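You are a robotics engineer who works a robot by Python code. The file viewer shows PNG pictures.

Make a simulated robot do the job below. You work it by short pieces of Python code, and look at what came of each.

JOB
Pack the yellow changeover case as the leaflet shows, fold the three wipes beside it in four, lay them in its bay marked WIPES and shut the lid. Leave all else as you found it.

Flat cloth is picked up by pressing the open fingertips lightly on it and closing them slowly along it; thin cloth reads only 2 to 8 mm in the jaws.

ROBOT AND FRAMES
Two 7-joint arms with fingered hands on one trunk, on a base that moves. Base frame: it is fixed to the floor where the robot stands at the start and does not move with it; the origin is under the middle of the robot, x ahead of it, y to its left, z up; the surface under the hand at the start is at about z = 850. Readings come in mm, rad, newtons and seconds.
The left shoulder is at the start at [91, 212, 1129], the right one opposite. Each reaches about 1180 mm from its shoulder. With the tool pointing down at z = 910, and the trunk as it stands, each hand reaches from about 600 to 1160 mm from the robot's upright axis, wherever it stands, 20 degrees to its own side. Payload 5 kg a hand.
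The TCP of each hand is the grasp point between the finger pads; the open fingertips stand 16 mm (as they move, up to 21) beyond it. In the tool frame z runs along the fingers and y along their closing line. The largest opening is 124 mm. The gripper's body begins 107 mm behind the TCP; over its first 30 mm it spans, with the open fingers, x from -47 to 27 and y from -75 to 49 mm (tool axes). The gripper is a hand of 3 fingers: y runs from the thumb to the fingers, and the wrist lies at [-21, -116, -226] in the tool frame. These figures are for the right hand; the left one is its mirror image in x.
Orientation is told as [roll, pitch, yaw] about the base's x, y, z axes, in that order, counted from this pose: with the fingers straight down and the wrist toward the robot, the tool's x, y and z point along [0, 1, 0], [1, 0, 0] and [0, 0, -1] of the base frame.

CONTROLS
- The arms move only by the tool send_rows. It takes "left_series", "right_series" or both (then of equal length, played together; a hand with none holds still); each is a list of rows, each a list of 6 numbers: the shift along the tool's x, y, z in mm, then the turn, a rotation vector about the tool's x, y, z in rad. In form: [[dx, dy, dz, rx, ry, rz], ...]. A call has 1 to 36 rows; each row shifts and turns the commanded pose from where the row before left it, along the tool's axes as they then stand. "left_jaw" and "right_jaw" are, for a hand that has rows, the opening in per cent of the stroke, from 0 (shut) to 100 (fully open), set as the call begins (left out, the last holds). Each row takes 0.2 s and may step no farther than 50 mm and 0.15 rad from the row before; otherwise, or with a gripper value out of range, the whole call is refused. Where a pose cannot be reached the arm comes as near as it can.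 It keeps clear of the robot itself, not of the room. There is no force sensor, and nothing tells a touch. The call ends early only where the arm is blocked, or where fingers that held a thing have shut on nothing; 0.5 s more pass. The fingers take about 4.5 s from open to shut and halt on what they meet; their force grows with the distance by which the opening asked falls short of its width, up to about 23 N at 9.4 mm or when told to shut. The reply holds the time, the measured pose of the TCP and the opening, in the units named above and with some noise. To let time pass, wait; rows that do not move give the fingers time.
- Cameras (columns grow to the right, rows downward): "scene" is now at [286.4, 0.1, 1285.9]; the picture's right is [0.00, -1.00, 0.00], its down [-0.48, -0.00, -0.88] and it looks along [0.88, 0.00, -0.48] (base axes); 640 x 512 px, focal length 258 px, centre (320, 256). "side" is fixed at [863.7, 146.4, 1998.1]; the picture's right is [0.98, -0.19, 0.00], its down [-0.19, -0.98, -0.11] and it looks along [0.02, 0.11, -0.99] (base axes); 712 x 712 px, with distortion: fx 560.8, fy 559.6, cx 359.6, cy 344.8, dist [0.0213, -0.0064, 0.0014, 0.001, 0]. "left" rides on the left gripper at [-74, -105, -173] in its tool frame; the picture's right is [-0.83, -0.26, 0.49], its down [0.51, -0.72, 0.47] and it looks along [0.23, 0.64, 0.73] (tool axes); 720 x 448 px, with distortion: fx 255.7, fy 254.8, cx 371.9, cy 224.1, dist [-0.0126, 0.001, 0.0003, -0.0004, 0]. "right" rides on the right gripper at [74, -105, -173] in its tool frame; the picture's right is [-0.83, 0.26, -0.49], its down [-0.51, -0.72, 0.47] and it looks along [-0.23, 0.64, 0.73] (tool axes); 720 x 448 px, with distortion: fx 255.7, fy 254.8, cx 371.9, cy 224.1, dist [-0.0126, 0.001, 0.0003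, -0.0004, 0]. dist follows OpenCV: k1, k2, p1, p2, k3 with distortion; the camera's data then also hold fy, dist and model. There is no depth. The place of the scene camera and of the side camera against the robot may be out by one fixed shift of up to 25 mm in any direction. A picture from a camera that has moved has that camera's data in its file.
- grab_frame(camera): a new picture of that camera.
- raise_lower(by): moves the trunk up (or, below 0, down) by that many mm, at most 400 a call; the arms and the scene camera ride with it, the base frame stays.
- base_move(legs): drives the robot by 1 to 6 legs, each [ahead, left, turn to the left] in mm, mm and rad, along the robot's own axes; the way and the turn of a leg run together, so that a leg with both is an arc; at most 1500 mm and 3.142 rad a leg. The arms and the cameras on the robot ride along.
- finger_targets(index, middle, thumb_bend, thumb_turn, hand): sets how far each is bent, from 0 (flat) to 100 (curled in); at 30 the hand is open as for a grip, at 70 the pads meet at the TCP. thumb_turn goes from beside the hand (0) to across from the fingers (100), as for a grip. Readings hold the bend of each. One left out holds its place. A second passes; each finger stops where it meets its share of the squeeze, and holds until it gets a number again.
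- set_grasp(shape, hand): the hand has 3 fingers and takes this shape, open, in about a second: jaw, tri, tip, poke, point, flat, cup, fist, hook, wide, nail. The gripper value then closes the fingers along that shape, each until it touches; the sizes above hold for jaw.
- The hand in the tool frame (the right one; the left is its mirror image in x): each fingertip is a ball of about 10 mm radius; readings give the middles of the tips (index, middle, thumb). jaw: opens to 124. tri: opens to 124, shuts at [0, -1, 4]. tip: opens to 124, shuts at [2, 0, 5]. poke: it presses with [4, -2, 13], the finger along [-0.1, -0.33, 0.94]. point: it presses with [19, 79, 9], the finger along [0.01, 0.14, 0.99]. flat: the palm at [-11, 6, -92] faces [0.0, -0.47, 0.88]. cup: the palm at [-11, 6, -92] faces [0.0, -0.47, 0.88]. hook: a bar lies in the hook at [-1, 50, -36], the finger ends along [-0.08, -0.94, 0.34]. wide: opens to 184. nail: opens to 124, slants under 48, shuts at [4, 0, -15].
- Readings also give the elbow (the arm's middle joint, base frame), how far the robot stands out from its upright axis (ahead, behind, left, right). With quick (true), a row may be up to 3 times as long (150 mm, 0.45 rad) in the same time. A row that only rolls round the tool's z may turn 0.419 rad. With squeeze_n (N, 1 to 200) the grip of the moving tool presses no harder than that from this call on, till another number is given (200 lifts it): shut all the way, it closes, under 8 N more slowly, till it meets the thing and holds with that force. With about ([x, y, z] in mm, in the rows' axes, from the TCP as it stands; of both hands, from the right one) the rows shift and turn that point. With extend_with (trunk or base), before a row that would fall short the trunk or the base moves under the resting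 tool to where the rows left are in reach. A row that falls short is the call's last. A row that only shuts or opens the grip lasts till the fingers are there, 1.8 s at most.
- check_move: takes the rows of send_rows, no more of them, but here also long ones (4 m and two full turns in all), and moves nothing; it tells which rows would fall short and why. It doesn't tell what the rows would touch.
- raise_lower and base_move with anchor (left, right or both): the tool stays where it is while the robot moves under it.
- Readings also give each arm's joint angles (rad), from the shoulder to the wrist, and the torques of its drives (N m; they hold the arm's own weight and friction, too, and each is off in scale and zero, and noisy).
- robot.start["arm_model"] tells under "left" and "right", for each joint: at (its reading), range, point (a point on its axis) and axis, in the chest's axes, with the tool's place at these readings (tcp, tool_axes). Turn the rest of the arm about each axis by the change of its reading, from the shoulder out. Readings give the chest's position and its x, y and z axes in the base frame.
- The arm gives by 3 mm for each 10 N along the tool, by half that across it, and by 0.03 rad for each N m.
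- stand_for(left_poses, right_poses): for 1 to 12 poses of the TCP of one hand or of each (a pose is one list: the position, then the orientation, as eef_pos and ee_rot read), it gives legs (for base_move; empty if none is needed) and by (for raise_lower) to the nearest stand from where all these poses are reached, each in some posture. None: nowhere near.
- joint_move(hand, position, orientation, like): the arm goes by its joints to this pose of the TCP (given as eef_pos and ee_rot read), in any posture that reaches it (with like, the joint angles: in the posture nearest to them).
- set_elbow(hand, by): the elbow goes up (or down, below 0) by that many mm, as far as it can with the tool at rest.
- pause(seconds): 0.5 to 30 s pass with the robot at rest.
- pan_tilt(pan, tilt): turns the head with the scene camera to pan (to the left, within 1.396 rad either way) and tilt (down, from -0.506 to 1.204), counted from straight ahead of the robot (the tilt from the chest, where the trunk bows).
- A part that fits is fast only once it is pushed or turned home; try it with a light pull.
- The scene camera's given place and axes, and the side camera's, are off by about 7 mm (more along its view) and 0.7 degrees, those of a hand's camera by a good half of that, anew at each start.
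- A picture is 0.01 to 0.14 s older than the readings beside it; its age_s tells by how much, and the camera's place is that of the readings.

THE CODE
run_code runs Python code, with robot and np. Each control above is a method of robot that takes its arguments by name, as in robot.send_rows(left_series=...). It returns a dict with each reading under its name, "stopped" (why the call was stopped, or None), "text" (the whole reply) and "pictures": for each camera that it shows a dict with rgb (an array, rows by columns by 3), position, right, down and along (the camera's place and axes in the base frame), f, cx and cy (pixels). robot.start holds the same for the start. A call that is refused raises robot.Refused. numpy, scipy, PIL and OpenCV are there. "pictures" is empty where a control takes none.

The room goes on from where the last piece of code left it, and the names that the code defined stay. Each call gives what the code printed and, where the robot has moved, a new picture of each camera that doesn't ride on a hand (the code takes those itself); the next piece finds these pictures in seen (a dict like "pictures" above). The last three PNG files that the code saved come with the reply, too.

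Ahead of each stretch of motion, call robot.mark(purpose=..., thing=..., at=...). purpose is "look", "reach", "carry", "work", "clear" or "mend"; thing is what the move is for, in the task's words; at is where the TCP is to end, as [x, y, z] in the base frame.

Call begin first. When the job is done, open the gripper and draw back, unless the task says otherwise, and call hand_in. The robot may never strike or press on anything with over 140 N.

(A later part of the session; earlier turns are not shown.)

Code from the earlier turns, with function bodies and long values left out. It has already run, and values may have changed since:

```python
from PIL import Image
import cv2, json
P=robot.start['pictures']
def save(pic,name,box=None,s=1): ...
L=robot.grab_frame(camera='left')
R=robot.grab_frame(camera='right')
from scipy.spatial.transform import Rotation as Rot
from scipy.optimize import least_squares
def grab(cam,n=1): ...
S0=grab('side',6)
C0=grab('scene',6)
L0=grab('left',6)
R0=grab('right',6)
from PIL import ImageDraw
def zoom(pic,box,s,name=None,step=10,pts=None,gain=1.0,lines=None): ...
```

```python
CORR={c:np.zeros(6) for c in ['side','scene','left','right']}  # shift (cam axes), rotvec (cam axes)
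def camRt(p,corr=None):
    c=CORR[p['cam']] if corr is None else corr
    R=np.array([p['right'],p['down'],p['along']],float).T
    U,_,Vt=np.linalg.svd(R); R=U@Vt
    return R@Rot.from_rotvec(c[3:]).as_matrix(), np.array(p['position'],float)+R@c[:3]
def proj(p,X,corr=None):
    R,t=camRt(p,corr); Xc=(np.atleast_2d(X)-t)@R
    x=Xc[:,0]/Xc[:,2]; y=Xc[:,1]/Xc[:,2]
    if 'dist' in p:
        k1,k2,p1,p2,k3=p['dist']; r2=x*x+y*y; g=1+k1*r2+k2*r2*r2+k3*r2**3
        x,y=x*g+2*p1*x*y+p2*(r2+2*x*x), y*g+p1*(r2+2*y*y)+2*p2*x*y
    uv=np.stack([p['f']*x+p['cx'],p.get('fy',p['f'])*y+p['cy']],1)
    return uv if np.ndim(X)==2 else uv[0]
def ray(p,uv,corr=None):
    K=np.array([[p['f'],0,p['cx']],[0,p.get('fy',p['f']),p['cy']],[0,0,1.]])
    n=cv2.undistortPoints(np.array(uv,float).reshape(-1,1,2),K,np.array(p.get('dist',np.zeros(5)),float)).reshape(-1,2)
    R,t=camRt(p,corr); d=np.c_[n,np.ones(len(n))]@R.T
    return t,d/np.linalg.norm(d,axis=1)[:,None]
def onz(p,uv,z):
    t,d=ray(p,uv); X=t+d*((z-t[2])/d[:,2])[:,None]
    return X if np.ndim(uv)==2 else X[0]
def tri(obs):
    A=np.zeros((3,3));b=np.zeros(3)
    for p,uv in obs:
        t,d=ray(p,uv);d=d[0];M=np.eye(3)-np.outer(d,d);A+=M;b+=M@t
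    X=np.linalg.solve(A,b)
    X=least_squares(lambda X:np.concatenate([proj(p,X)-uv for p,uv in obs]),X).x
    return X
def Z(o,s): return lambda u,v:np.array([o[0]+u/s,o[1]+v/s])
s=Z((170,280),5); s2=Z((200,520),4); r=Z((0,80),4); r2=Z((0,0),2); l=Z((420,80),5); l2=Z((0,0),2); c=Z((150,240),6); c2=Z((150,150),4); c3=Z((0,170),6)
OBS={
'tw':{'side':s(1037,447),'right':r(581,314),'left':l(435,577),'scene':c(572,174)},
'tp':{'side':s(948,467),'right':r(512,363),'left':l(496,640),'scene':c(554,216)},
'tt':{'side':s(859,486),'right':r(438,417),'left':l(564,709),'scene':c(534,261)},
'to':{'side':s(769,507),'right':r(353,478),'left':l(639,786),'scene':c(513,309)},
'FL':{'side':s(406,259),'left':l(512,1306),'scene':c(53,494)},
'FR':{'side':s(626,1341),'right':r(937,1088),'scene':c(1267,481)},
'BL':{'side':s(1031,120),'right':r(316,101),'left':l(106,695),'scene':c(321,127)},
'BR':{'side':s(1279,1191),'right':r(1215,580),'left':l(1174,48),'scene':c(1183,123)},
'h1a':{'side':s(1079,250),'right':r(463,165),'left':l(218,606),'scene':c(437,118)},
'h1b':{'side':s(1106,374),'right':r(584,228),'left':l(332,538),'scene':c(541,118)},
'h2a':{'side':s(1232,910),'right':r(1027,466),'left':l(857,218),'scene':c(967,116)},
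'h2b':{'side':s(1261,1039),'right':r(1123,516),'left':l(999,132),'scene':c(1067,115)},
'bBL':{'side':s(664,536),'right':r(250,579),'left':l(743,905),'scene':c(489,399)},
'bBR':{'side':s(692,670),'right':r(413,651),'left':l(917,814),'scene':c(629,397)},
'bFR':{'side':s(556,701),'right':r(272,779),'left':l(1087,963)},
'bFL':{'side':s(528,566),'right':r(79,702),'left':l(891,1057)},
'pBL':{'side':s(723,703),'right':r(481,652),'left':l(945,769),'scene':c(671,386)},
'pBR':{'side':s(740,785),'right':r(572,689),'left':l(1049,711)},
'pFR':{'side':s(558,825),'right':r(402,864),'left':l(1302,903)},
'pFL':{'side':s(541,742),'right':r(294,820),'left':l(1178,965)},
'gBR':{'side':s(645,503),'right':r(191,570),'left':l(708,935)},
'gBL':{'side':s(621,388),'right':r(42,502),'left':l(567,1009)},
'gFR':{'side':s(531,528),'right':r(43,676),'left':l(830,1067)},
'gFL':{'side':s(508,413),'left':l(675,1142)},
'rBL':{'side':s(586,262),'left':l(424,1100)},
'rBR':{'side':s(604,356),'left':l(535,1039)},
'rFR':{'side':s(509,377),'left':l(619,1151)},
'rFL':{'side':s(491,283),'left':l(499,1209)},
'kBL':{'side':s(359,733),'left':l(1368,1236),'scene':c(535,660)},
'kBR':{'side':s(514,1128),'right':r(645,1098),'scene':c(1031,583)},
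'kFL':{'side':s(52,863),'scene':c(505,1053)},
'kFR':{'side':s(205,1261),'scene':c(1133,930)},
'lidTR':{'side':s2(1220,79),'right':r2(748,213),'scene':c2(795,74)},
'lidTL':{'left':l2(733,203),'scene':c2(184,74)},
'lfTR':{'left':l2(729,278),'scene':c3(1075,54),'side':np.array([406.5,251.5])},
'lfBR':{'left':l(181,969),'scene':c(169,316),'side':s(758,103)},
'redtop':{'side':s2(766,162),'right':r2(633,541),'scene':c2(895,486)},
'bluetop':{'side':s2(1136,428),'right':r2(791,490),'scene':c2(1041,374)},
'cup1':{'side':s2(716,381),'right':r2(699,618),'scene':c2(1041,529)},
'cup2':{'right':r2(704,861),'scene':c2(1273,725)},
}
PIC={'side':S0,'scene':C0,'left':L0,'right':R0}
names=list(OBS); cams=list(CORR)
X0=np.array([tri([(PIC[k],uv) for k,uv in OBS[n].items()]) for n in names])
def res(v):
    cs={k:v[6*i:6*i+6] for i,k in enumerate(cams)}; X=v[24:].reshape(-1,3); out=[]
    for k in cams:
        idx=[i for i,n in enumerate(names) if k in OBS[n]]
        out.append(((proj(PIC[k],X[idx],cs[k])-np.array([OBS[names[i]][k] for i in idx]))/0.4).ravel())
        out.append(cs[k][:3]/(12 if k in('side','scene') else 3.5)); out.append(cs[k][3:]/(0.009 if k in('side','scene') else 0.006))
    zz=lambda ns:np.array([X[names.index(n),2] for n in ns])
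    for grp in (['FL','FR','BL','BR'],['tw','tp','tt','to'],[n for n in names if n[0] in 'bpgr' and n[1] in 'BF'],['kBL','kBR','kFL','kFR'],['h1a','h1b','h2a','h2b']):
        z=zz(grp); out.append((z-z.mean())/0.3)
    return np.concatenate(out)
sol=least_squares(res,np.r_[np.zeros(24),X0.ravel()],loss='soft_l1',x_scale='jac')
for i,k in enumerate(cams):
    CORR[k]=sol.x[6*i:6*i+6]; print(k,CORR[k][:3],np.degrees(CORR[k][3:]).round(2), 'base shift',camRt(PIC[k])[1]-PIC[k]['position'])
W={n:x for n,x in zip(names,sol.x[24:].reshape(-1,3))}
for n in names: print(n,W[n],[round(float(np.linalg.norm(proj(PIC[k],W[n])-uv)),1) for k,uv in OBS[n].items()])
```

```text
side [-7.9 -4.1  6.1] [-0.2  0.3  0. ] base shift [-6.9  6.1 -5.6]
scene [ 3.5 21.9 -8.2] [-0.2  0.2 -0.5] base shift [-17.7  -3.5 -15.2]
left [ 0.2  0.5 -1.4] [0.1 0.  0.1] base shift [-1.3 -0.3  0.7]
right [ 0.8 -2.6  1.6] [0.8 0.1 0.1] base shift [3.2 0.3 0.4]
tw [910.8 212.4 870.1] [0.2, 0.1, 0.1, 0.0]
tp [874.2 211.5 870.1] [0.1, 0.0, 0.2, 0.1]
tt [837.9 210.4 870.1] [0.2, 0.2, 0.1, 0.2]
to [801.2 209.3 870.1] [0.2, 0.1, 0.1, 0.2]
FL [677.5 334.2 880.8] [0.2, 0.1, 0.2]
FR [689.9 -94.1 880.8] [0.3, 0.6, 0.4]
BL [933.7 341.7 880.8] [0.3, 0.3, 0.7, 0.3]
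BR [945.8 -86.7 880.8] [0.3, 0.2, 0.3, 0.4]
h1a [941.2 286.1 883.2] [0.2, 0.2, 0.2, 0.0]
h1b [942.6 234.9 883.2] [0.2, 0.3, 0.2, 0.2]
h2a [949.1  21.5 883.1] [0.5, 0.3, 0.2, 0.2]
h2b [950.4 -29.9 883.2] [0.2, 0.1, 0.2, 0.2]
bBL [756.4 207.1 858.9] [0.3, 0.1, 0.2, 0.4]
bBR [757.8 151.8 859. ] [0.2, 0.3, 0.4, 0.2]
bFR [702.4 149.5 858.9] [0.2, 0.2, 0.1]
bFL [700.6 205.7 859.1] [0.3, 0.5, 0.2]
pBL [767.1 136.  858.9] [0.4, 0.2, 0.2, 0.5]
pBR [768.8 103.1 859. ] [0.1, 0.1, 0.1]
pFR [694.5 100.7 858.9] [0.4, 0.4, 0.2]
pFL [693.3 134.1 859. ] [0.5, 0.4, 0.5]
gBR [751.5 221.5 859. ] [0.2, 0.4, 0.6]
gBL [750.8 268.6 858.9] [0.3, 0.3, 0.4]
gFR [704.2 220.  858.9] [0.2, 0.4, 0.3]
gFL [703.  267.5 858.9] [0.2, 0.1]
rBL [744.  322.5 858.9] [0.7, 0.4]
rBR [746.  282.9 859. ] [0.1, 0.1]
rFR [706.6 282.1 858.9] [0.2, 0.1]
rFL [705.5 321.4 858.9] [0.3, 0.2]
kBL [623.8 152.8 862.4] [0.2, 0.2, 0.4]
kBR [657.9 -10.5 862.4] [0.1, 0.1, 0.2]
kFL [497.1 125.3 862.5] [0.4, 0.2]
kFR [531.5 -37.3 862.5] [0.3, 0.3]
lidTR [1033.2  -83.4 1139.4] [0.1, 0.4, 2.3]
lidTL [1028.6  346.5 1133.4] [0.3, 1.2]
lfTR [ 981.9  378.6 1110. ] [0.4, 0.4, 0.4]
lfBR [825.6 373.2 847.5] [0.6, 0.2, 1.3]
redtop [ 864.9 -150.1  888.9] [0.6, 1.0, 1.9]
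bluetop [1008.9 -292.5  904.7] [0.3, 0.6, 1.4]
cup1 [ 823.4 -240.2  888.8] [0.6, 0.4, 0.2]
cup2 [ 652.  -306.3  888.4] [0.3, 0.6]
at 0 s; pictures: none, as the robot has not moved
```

```python
def ortho(p,xr,yr,z,s,gain=1.0,step=20,name=None,polys=None):
    # picture: up = +x, left = +y
    H=int((xr[1]-xr[0])*s);Wd=int((yr[1]-yr[0])*s)
    xs=xr[1]-(np.arange(H)+.5)/s; ys=yr[1]-(np.arange(Wd)+.5)/s
    XX,YY=np.meshgrid(xs,ys,indexing='ij')
    uv=proj(p,np.c_[XX.ravel(),YY.ravel(),np.full(XX.size,z)]).reshape(H,Wd,2).astype(np.float32)-0.5
    a=cv2.remap(p['rgb'],uv[...,0],uv[...,1],cv2.INTER_CUBIC)
    if gain!=1.0: a=(255*(a/255.)**(1/gain)).astype(np.uint8)
    im=Image.fromarray(a); d=ImageDraw.Draw(im)
    if step:
        for x in range((int(xr[0])//step+1)*step,int(xr[1]),step):
            v=(xr[1]-x)*s; d.line([(0,v),(8,v)],fill='white'); d.text((10,v-5),str(x),fill='white')
            for y in range((int(yr[0])//step+1)*step,int(yr[1]),step):
                u=(yr[1]-y)*s; d.point([(u,v),(u+1,v),(u-1,v),(u,v+1),(u,v-1)],fill=(255,0,255))
        for y in range((int(yr[0])//step+1)*step,int(yr[1]),step):
            u=(yr[1]-y)*s; d.line([(u,0),(u,8)],fill='white'); d.text((u-8,10),str(y),fill='white')
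    if polys is not None:
        for pl in polys: d.line([((yr[1]-q[1])*s,(xr[1]-q[0])*s) for q in pl],fill=(0,255,0))
    if name: im.save(name)
    return im
def hcat(ims,name):
    o=Image.new('RGB',(sum(i.width for i in ims),max(i.height for i in ims)));x=0
    for i in ims: o.paste(i,(x,0));x+=i.width
    o.save(name);return o
# plate top corners
for nm,ob in {'teal far':[(S0,s(325,806)),(C0,c(591,600)),],'teal near':[(S0,s(78,906)),(C0,c(581,901))],
 'white far':[(S0,s(362,904)),(C0,c(724,577)),(R0,r(168,1077))],'white near':[(S0,s(117,1006)),(C0,c(739,869))],
 'or far':[(S0,s(404,1004)),(C0,c(853,560)),(R0,r(353,1101))],'or near':[(S0,s(156,1107)),(C0,c(894,839))],
 'pu far':[(S0,s(441,1105)),(C0,c(978,543)),(R0,r(518,1122))],'pu near':[(S0,s(194,1208)),(C0,c(1044,812))]}.items():
    X=tri(ob);print(nm,X,[np.linalg.norm(proj(p,X)-uv).round(1) for p,uv in ob])
hcat([ortho(p,(480,680),(-50,170),893,3,gain=1.3) for p in (S0,C0)],'a.png')
hcat([ortho(p,(770,950),(100,350),870.1,2.6,gain=1.6) for p in (S0,L0)],'b.png')
zoom(C0,(355,235,490,405),8,'c.png',10,gain=1.2)
```

```text
teal far [614.  127.3 899.5] [np.float64(0.1), np.float64(0.1)]
teal near [515.5 106.9 898. ] [np.float64(0.8), np.float64(0.6)]
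white far [622.6  87.4 900.4] [np.float64(0.6), np.float64(0.2), np.float64(0.2)]
white near [524.2  67.6 898.8] [np.float64(0.5), np.float64(0.4)]
or far [631.3  47.8 899.6] [np.float64(0.3), np.float64(0.2), np.float64(0.1)]
or near [532.8  27.8 899.2] [np.float64(0.5), np.float64(0.4)]
pu far [639.4   8.5 900. ] [np.float64(0.4), np.float64(0.5), np.float64(0.4)]
pu near [541.  -11.8 899.4] [np.float64(0.6), np.float64(0.5)]
at 0 s; pictures: a.png, b.png, c.png
```

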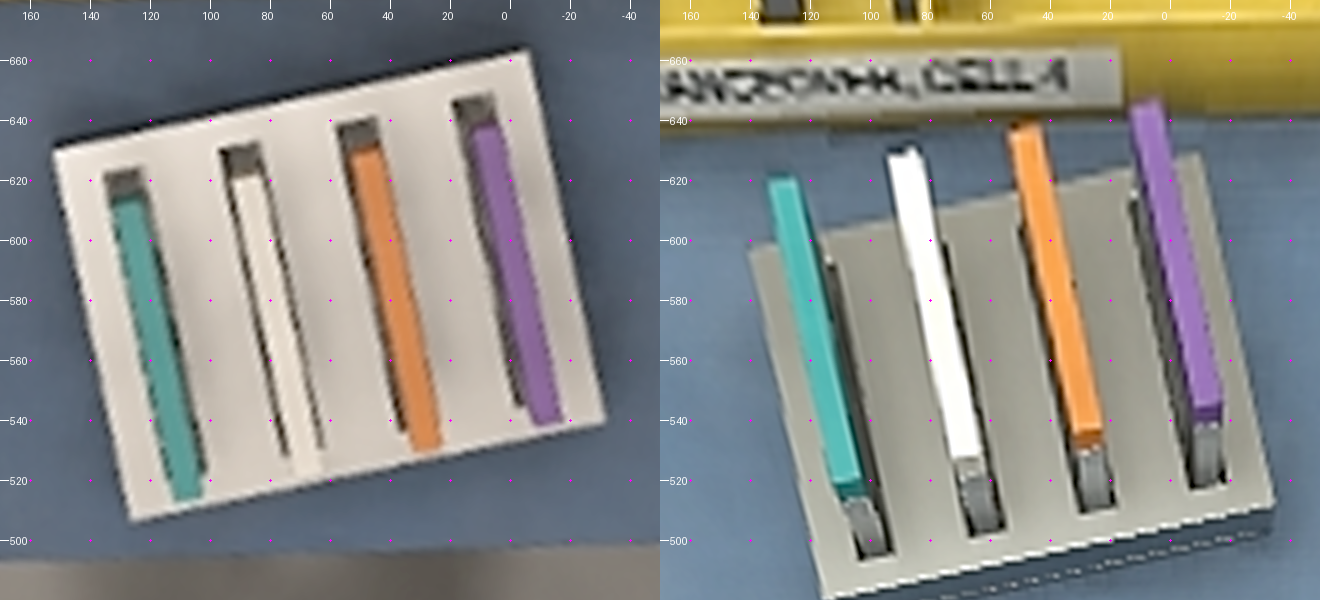

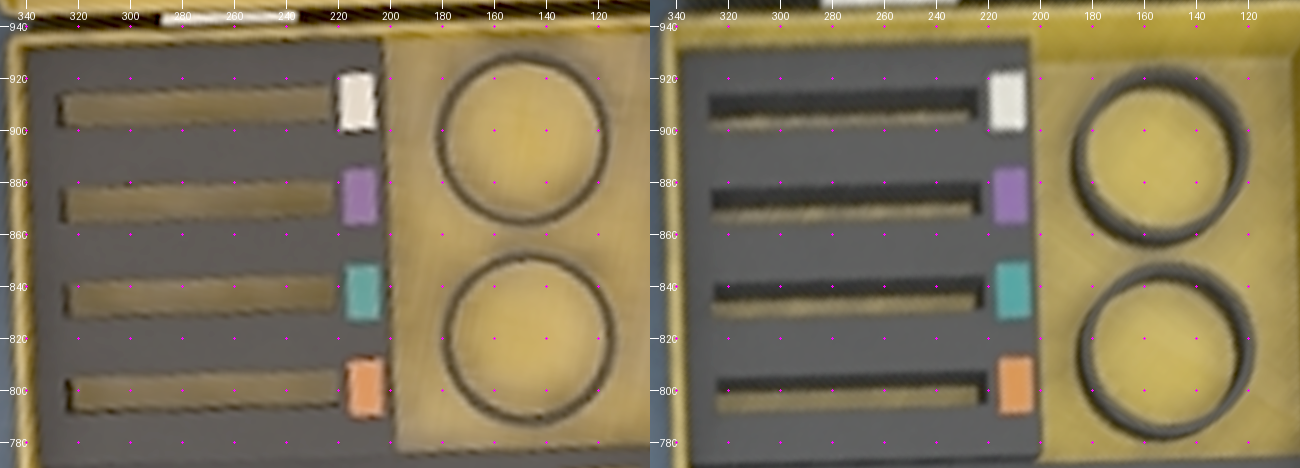

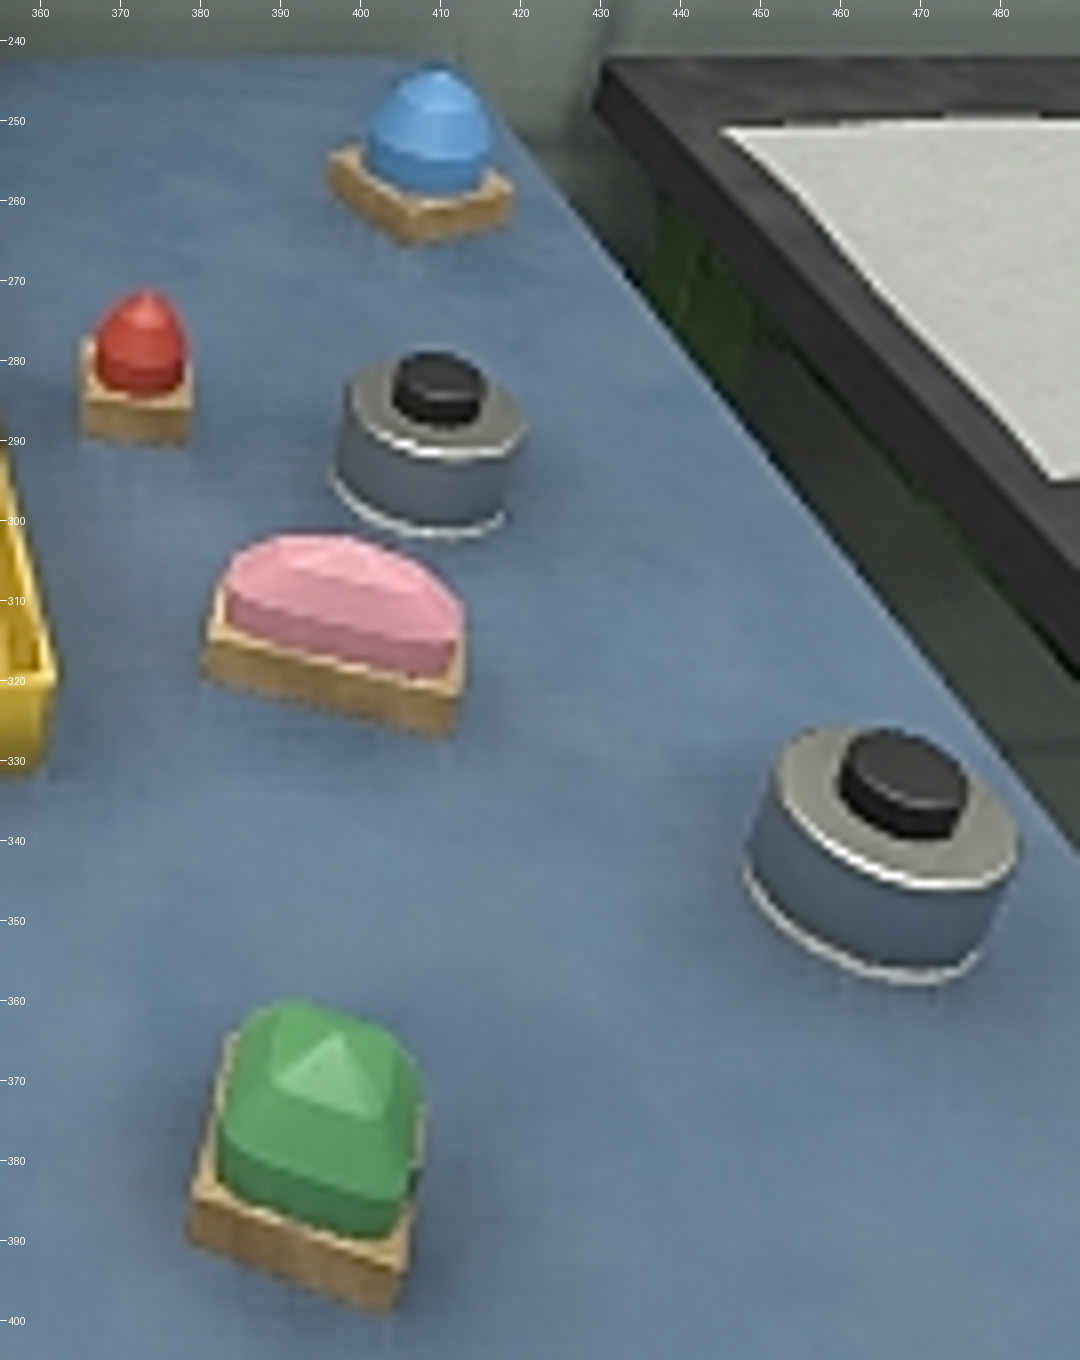

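```python
zoom(C0,(10,175,185,298),8,'a.png',0)
ortho(S0,(470,1150),(330,1020),848,1.8,gain=1.2,step=50,name='b.png')
hcat([ortho(S0,(530,1060),(-360,-80),861,2.4,gain=1.3),ortho(R0,(530,1060),(-360,-80),861,2.4,gain=1.3)],'c.png')
```

```text
at 0 s; pictures: a.png, b.png, c.png
```

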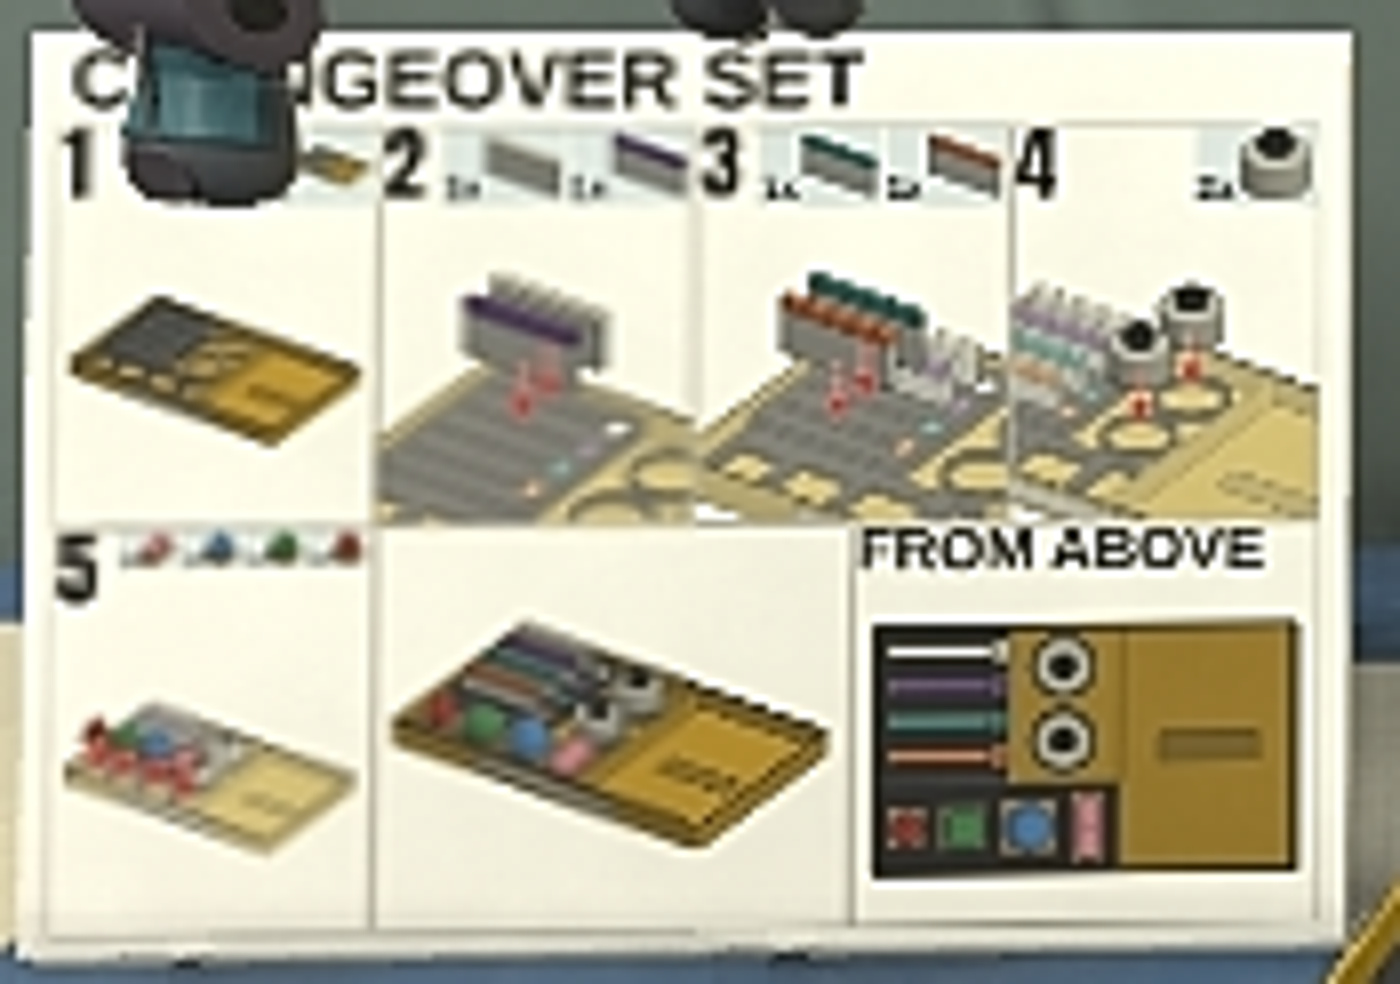

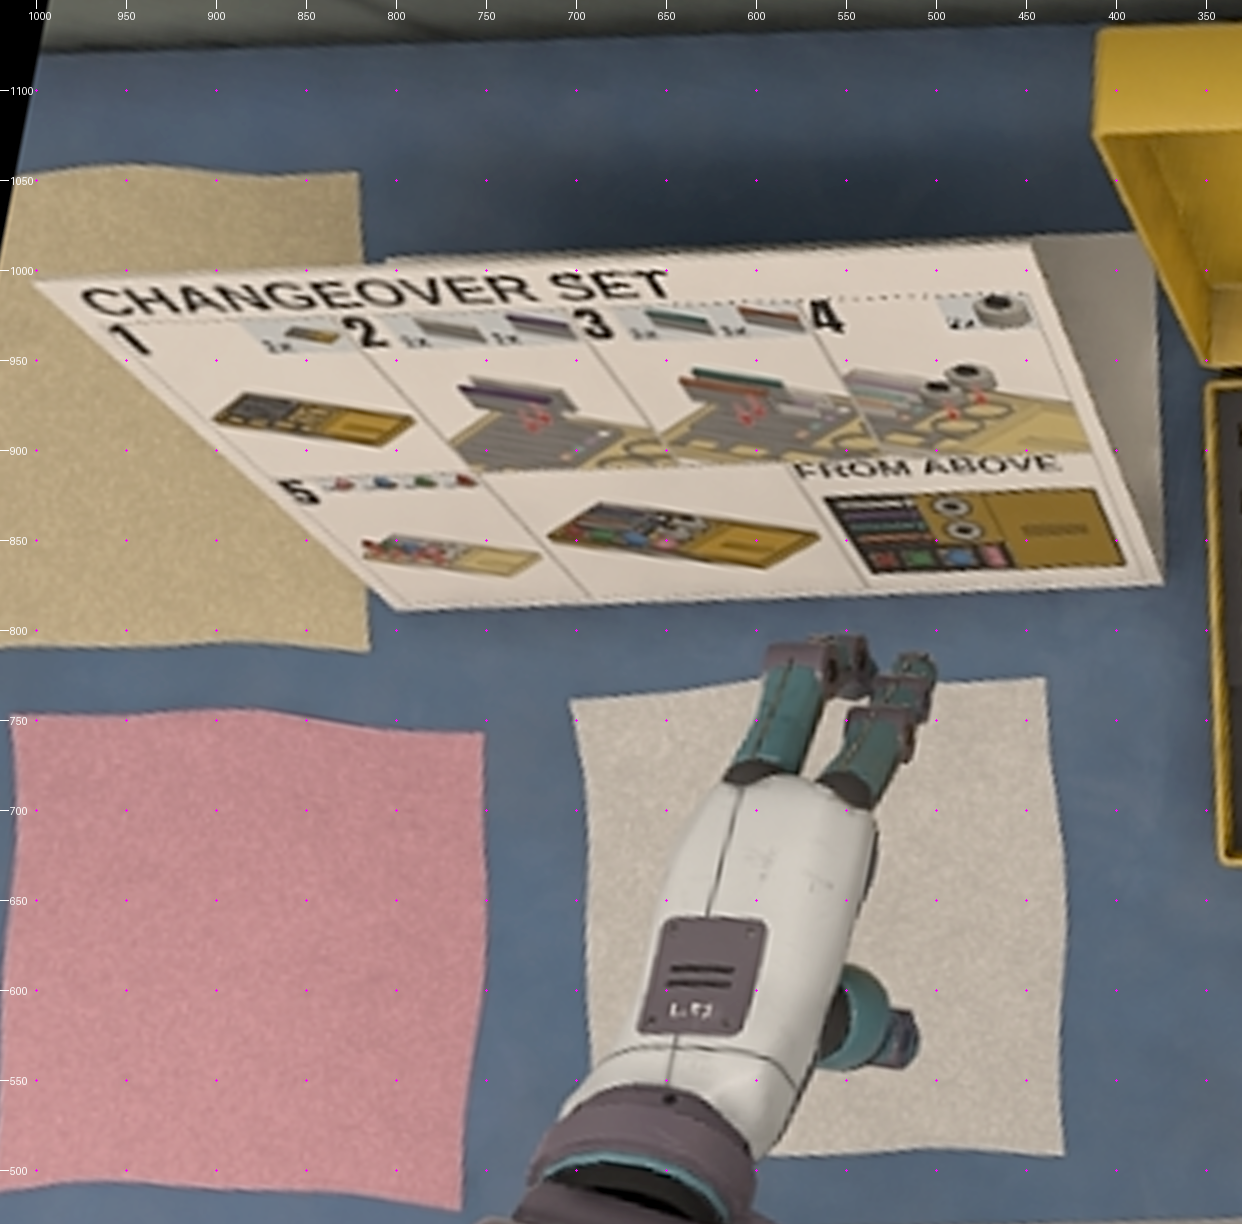

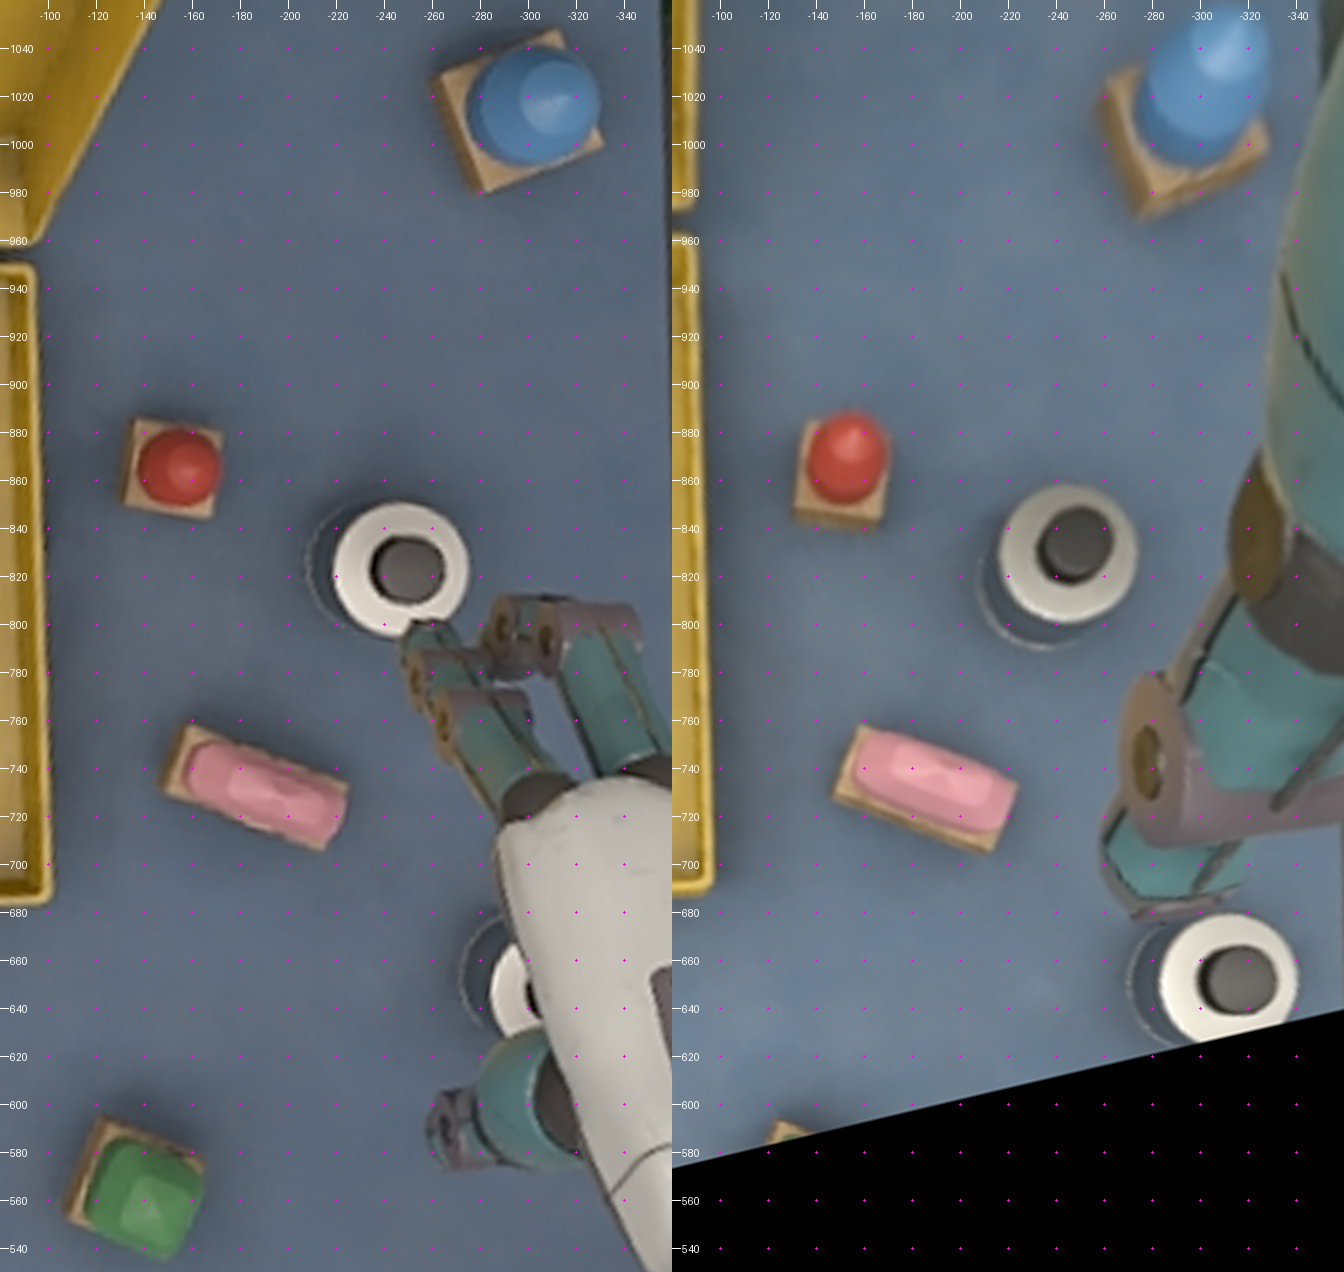

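```python
RB=np.array([[0,1,0],[1,0,0],[0,0,-1.]]).T
def RM(roll=0,pitch=0,yaw=0,deg=True): return Rot.from_euler('xyz',[roll,pitch,yaw],degrees=deg).as_matrix()@RB
def rpy(R,deg=True): return Rot.from_matrix(R@RB.T).as_euler('xyz',degrees=deg)
LAST=robot.start
def pose(h,rd=None):
    rd=rd or LAST
    return np.array(rd[h+'_eef_pos'],float),RM(*rd[h+'_ee_rot'],deg=False)
CT={}
for h in ('left','right'):
    p,R=pose(h); q=dict(P[h]);q['cam']=h; Rc,tc=camRt(q,np.zeros(6)); CT[h]=(R.T@Rc,R.T@(tc-p)); print(h,CT[h][1],CT[h][0].T.round(3).tolist())
def toolpose(pic):
    Rc,tc=camRt(pic,np.zeros(6)); R=Rc@CT[pic['cam']][0].T
    return tc-R@CT[pic['cam']][1],R
CMD={'left':toolpose(L0),'right':toolpose(R0)}
for h in CMD: print(h,CMD[h][0],rpy(CMD[h][1]))
from scipy.spatial.transform import Slerp
from scipy.ndimage import gaussian_filter1d
def plan(start,wps,v=40,w=0.13,rnd=25,n=None,ease=True):
    """poses along a rounded path through wps [(p,R)]"""
    pts=[start]+[(np.array(p,float),R) for p,R in wps]
    d=[max(np.linalg.norm(b[0]-a[0]),Rot.from_matrix(a[1].T@b[1]).magnitude()*v/w,1e-3) for a,b in zip(pts,pts[1:])]
    s=np.r_[0,np.cumsum(d)]; N=600; u=np.linspace(0,s[-1],N)
    X=np.stack([np.interp(u,s,[p[0][i] for p in pts]) for i in range(3)],1)
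    Q=Slerp(s,Rot.from_matrix([p[1] for p in pts]))(np.clip(u,0,s[-1])).as_quat()
    for i in range(1,N):
        if Q[i]@Q[i-1]<0: Q[i]*=-1
    if len(pts)>2 and rnd>0:
        sg=min(rnd/2.5/(s[-1]/N),N/8)
        def sm(A):
            B=np.vstack([2*A[0]-A[:0:-1],A,2*A[-1]-A[-2::-1]]); return gaussian_filter1d(B,sg,axis=0)[N-1:2*N-1]
        X=sm(X);Q=sm(Q)
    m=n or max(1,int(np.ceil(s[-1]/v+(1.5 if ease and s[-1]>v*0.6 else 0))))
    while True:
        wt=np.ones(m)
        if ease and m>=3: wt[0]=wt[-1]=0.45
        if ease and m>=6: wt[0]=wt[-1]=0.35; wt[1]=wt[-2]=0.8
        f=np.cumsum(wt)/wt.sum()*(N-1)
        out=[(np.array([np.interp(t,np.arange(N),X[:,i]) for i in range(3)]),Rot.from_quat([np.interp(t,np.arange(N),Q[:,i]) for i in range(4)]).as_matrix()) for t in f]
        out[-1]=pts[-1]
        rw=np.array(torows(start,out))
        if n or (np.linalg.norm(rw[:,:3],axis=1).max()<49 and np.linalg.norm(rw[:,3:],axis=1).max()<0.148): return out
        m+=1
def torows(start,poses):
    p,R=start; rows=[]
    for q,S in poses:
        rows.append([float(x) for x in np.r_[R.T@(q-p),Rot.from_matrix(R.T@S).as_rotvec()]]); p,R=q,S
    return rows
def status(hs=('left','right')):
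    for h in hs:
        p,R=pose(h); print(h,'pos',p,'rpy',rpy(R),'cmd',CMD[h][0],rpy(CMD[h][1]),'open',LAST[h+'_opening'],'tips',LAST[h+'_fingertips'],'elbow',LAST[h+'_elbow'])
    print('t',LAST['time_s'],'stopped',LAST['stopped'],'chest',LAST['chest position'])
def send(paths,jaws={},**kw):
    global LAST
    a=dict(kw); m=max(len(x) for x in paths.values())
    for h,ps in paths.items():
        ps=list(ps)+[ps[-1]]*(m-len(ps)); a[h+'_series']=torows(CMD[h],ps)
        if jaws.get(h) is not None: a[h+'_jaw']=float(jaws[h])
    LAST=robot.send_rows(**a)
    for h,ps in paths.items():
        CMD[h]=ps[-1] if not LAST['stopped'] else pose(h)
    if LAST['stopped']: print('STOPPED',LAST['text'][:600])
    return LAST
def go(h,wps,jaw=None,v=40,w=0.13,rnd=25,n=None,hold=0,show=True,ease=True,**kw):
    ps=plan(CMD[h],wps,v,w,rnd,n,ease); ps+= [ps[-1]]*hold
    r=send({h:ps},{h:jaw},**kw)
    if show: status([h])
    return r
def chk(h,wps,start=None,**kw):
    ps=plan(start or CMD[h],wps,**kw)
    if len(ps)>36: ps=[(np.array(p,float),R) for p,R in wps]
    r=robot.check_move(**{h+'_series':torows(start or CMD[h],ps)}); print(len(ps),r['text']); return r
PL={'teal':np.array([564.3,117.1]),'white':np.array([572.8,77.5]),'orange':np.array([581.4,37.8]),'purple':np.array([589.8,-1.7])}
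RY=11.7; CY=1.66
SLOT={k:np.array([x,y]) for k,x,y in [('white',909.0,275.4),('purple',872.4,274.4),('teal',835.9,273.3),('orange',799.4,272.3)]}
Rg=RM(0,0,RY-90); Rp=RM(0,0,CY)
r=chk('left',[([*PL['white'],960],Rg),([*PL['white'],895],Rg),([*PL['white'],980],Rg),([*SLOT['white'],980],Rp),([*SLOT['white'],895],Rp)])
print(r.keys())
r=chk('left',[([*PL['purple'],960],Rg),([*PL['purple'],895],Rg)])
r=chk('left',[([*PL['teal'],960],Rg),([*PL['teal'],895],Rg)])
```

```text
left [ -73.8 -103.8 -173.1] [[-0.829, -0.261, 0.495], [0.508, -0.722, 0.47], [0.234, 0.641, 0.731]]
right [  74.1 -104.4 -173.4] [[-0.831, 0.262, -0.491], [-0.506, -0.721, 0.473], [-0.23, 0.642, 0.732]]
left [ 728.2  417.7 1162.8] [-0.2  0.5  0.2]
right [ 735.7 -157.1 1168.2] [ 0.   0.3 -0.4]
29 every row is in reach
left fingertips at the last pose, as now bent (base frame): [[981.0, 268.0, 891.0], [981.0, 294.0, 890.0], [837.0, 273.0, 893.0]]
dict_keys(['stopped', 'text', 'every row is in reach', 'left fingertips at the last pose, as now bent (base frame)', 'pictures'])
16 every row is in reach
left fingertips at the last pose, as now bent (base frame): [[595.0, -73.0, 891.0], [620.0, -69.0, 890.0], [575.0, 69.0, 893.0]]
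14 every row is in reach
left fingertips at the last pose, as now bent (base frame): [[570.0, 46.0, 891.0], [595.0, 50.0, 890.0], [550.0, 188.0, 893.0]]
at 0 s; pictures: scene, side
```

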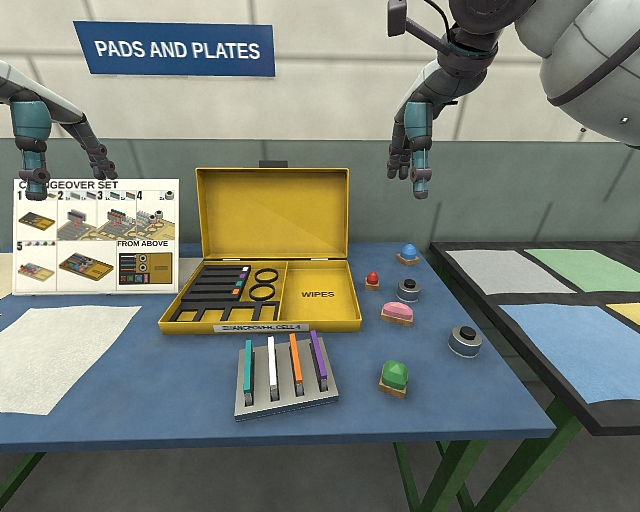

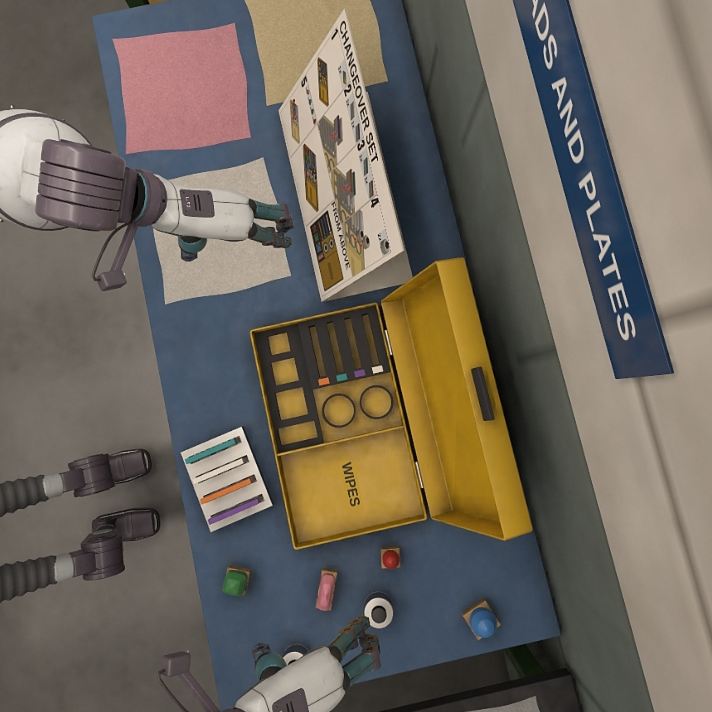

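```python
robot.mark(purpose='reach',thing='white plate',at=[*PL['white'],895])
go('left',[([*PL['white'],990],Rg),([*PL['white'],930],Rg)],jaw=17,v=32,rnd=60)
A=grab('left',4)
def rect(c,l,w,yaw,z):
    a=np.radians(yaw);u=np.array([np.cos(a),np.sin(a)]);v=np.array([-u[1],u[0]])
    return np.array([[*(np.array(c[:2])+i*l/2*u+j*w/2*v),z] for i,j in [(1,1),(1,-1),(-1,-1),(-1,1),(1,1)]])
def tips(h,rd=None,pic=None):
    p,R=toolpose(pic) if pic else pose(h,rd); return np.array((rd or LAST)[h+'_fingertips'])@R.T+p
zoom(A,(0,0,720,448),2,'a.png',50,pts=proj(A,tips('left',pic=A)),lines=[proj(A,rect(PL[k],100,10,RY,899.5)) for k in PL]+[proj(A,rect(SLOT[k],104,14,CY+90,870.1)) for k in PL])
zoom(A,(260,150,560,400),5,'b.png',20,pts=proj(A,tips('left',pic=A)),lines=[proj(A,rect(PL[k],100,10,RY,899.5)) for k in PL],gain=1.3)
```

```text
left pos [572.5  77.4 930.1] rpy [  0.    0.  -78.1] cmd [572.8  77.5 930. ] [  0.    0.  -78.3] open 20.7 tips [[-8.8, 20.7, 5.2], [14.6, 20.1, 4.7], [0.0, -21.4, 4.0]] elbow [386.8, 558.9, 981.0]
t 3.9 stopped None chest [74.3, -0.1, 1140.0]
at 4 s; pictures: scene, side, a.png, b.png
```

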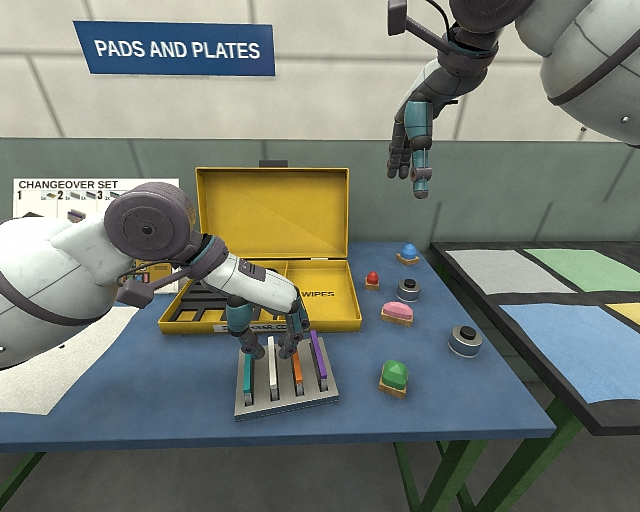

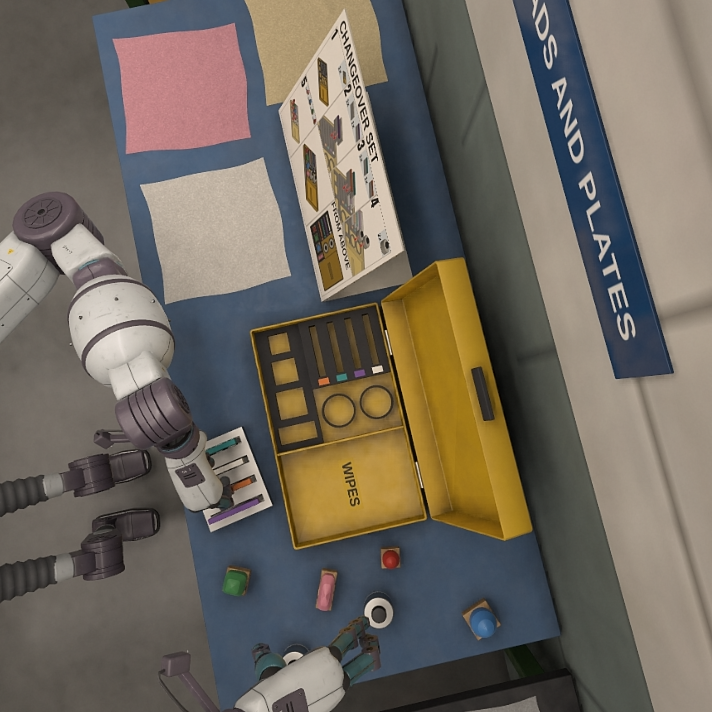

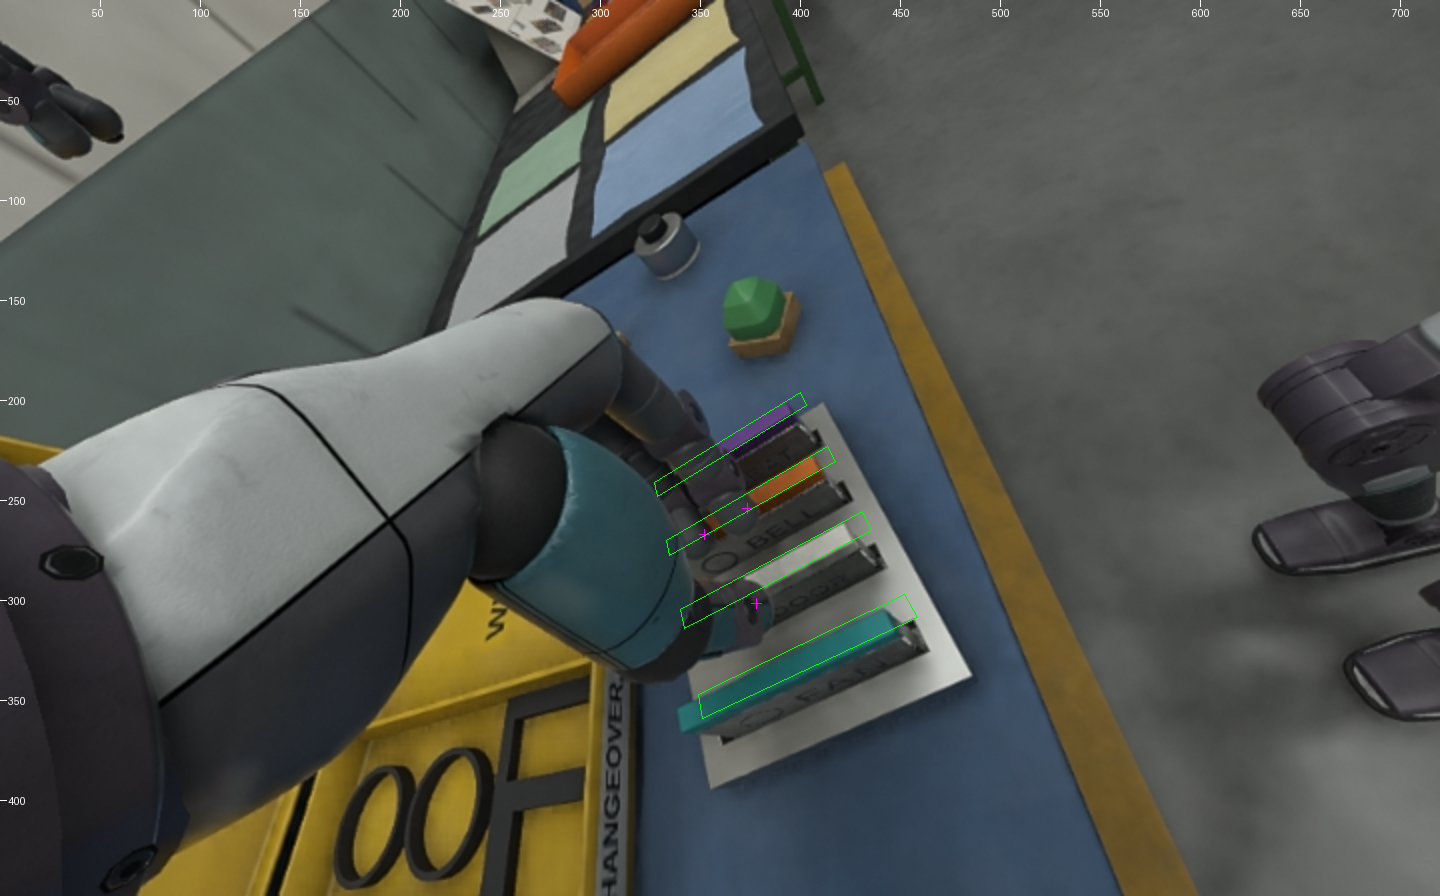

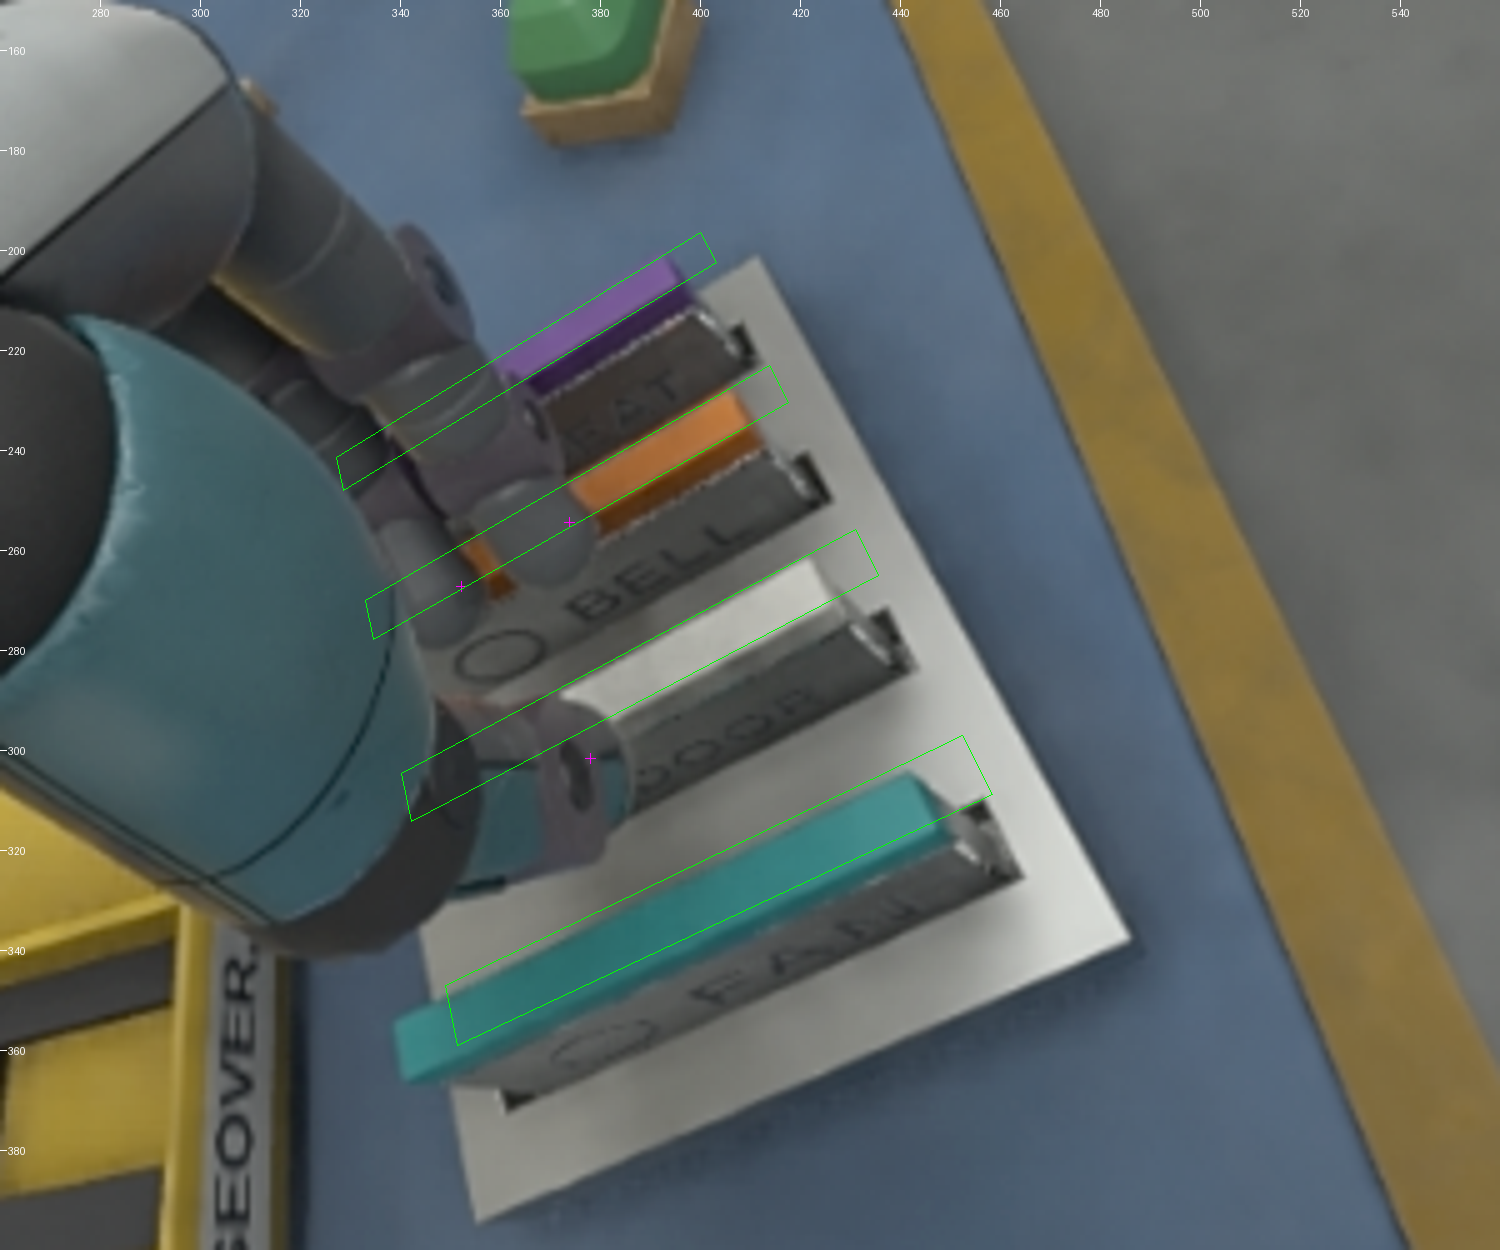

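```python
C1=grab('scene',4); S1=grab('side',4); R1=grab('right',4)
T=tips('left',pic=A)
hcat([zoom(C1,(215,280,335,400),7,None,10,pts=proj(C1,T),gain=1.4),zoom(S1,(170,430,270,550),7,None,10,pts=proj(S1,T),gain=1.4)],'a.png')
zoom(A,(130,290,330,448),6,'b.png',20,gain=1.5,pts=proj(A,np.array([W[n] for n in W if n[0] in 'pb' and n[1] in 'BF'])))
zoom(A,(320,220,420,330),12,'c.png',10,gain=2.0,pts=proj(A,T))
```

```text
at 4 s; pictures: a.png, b.png, c.png
```

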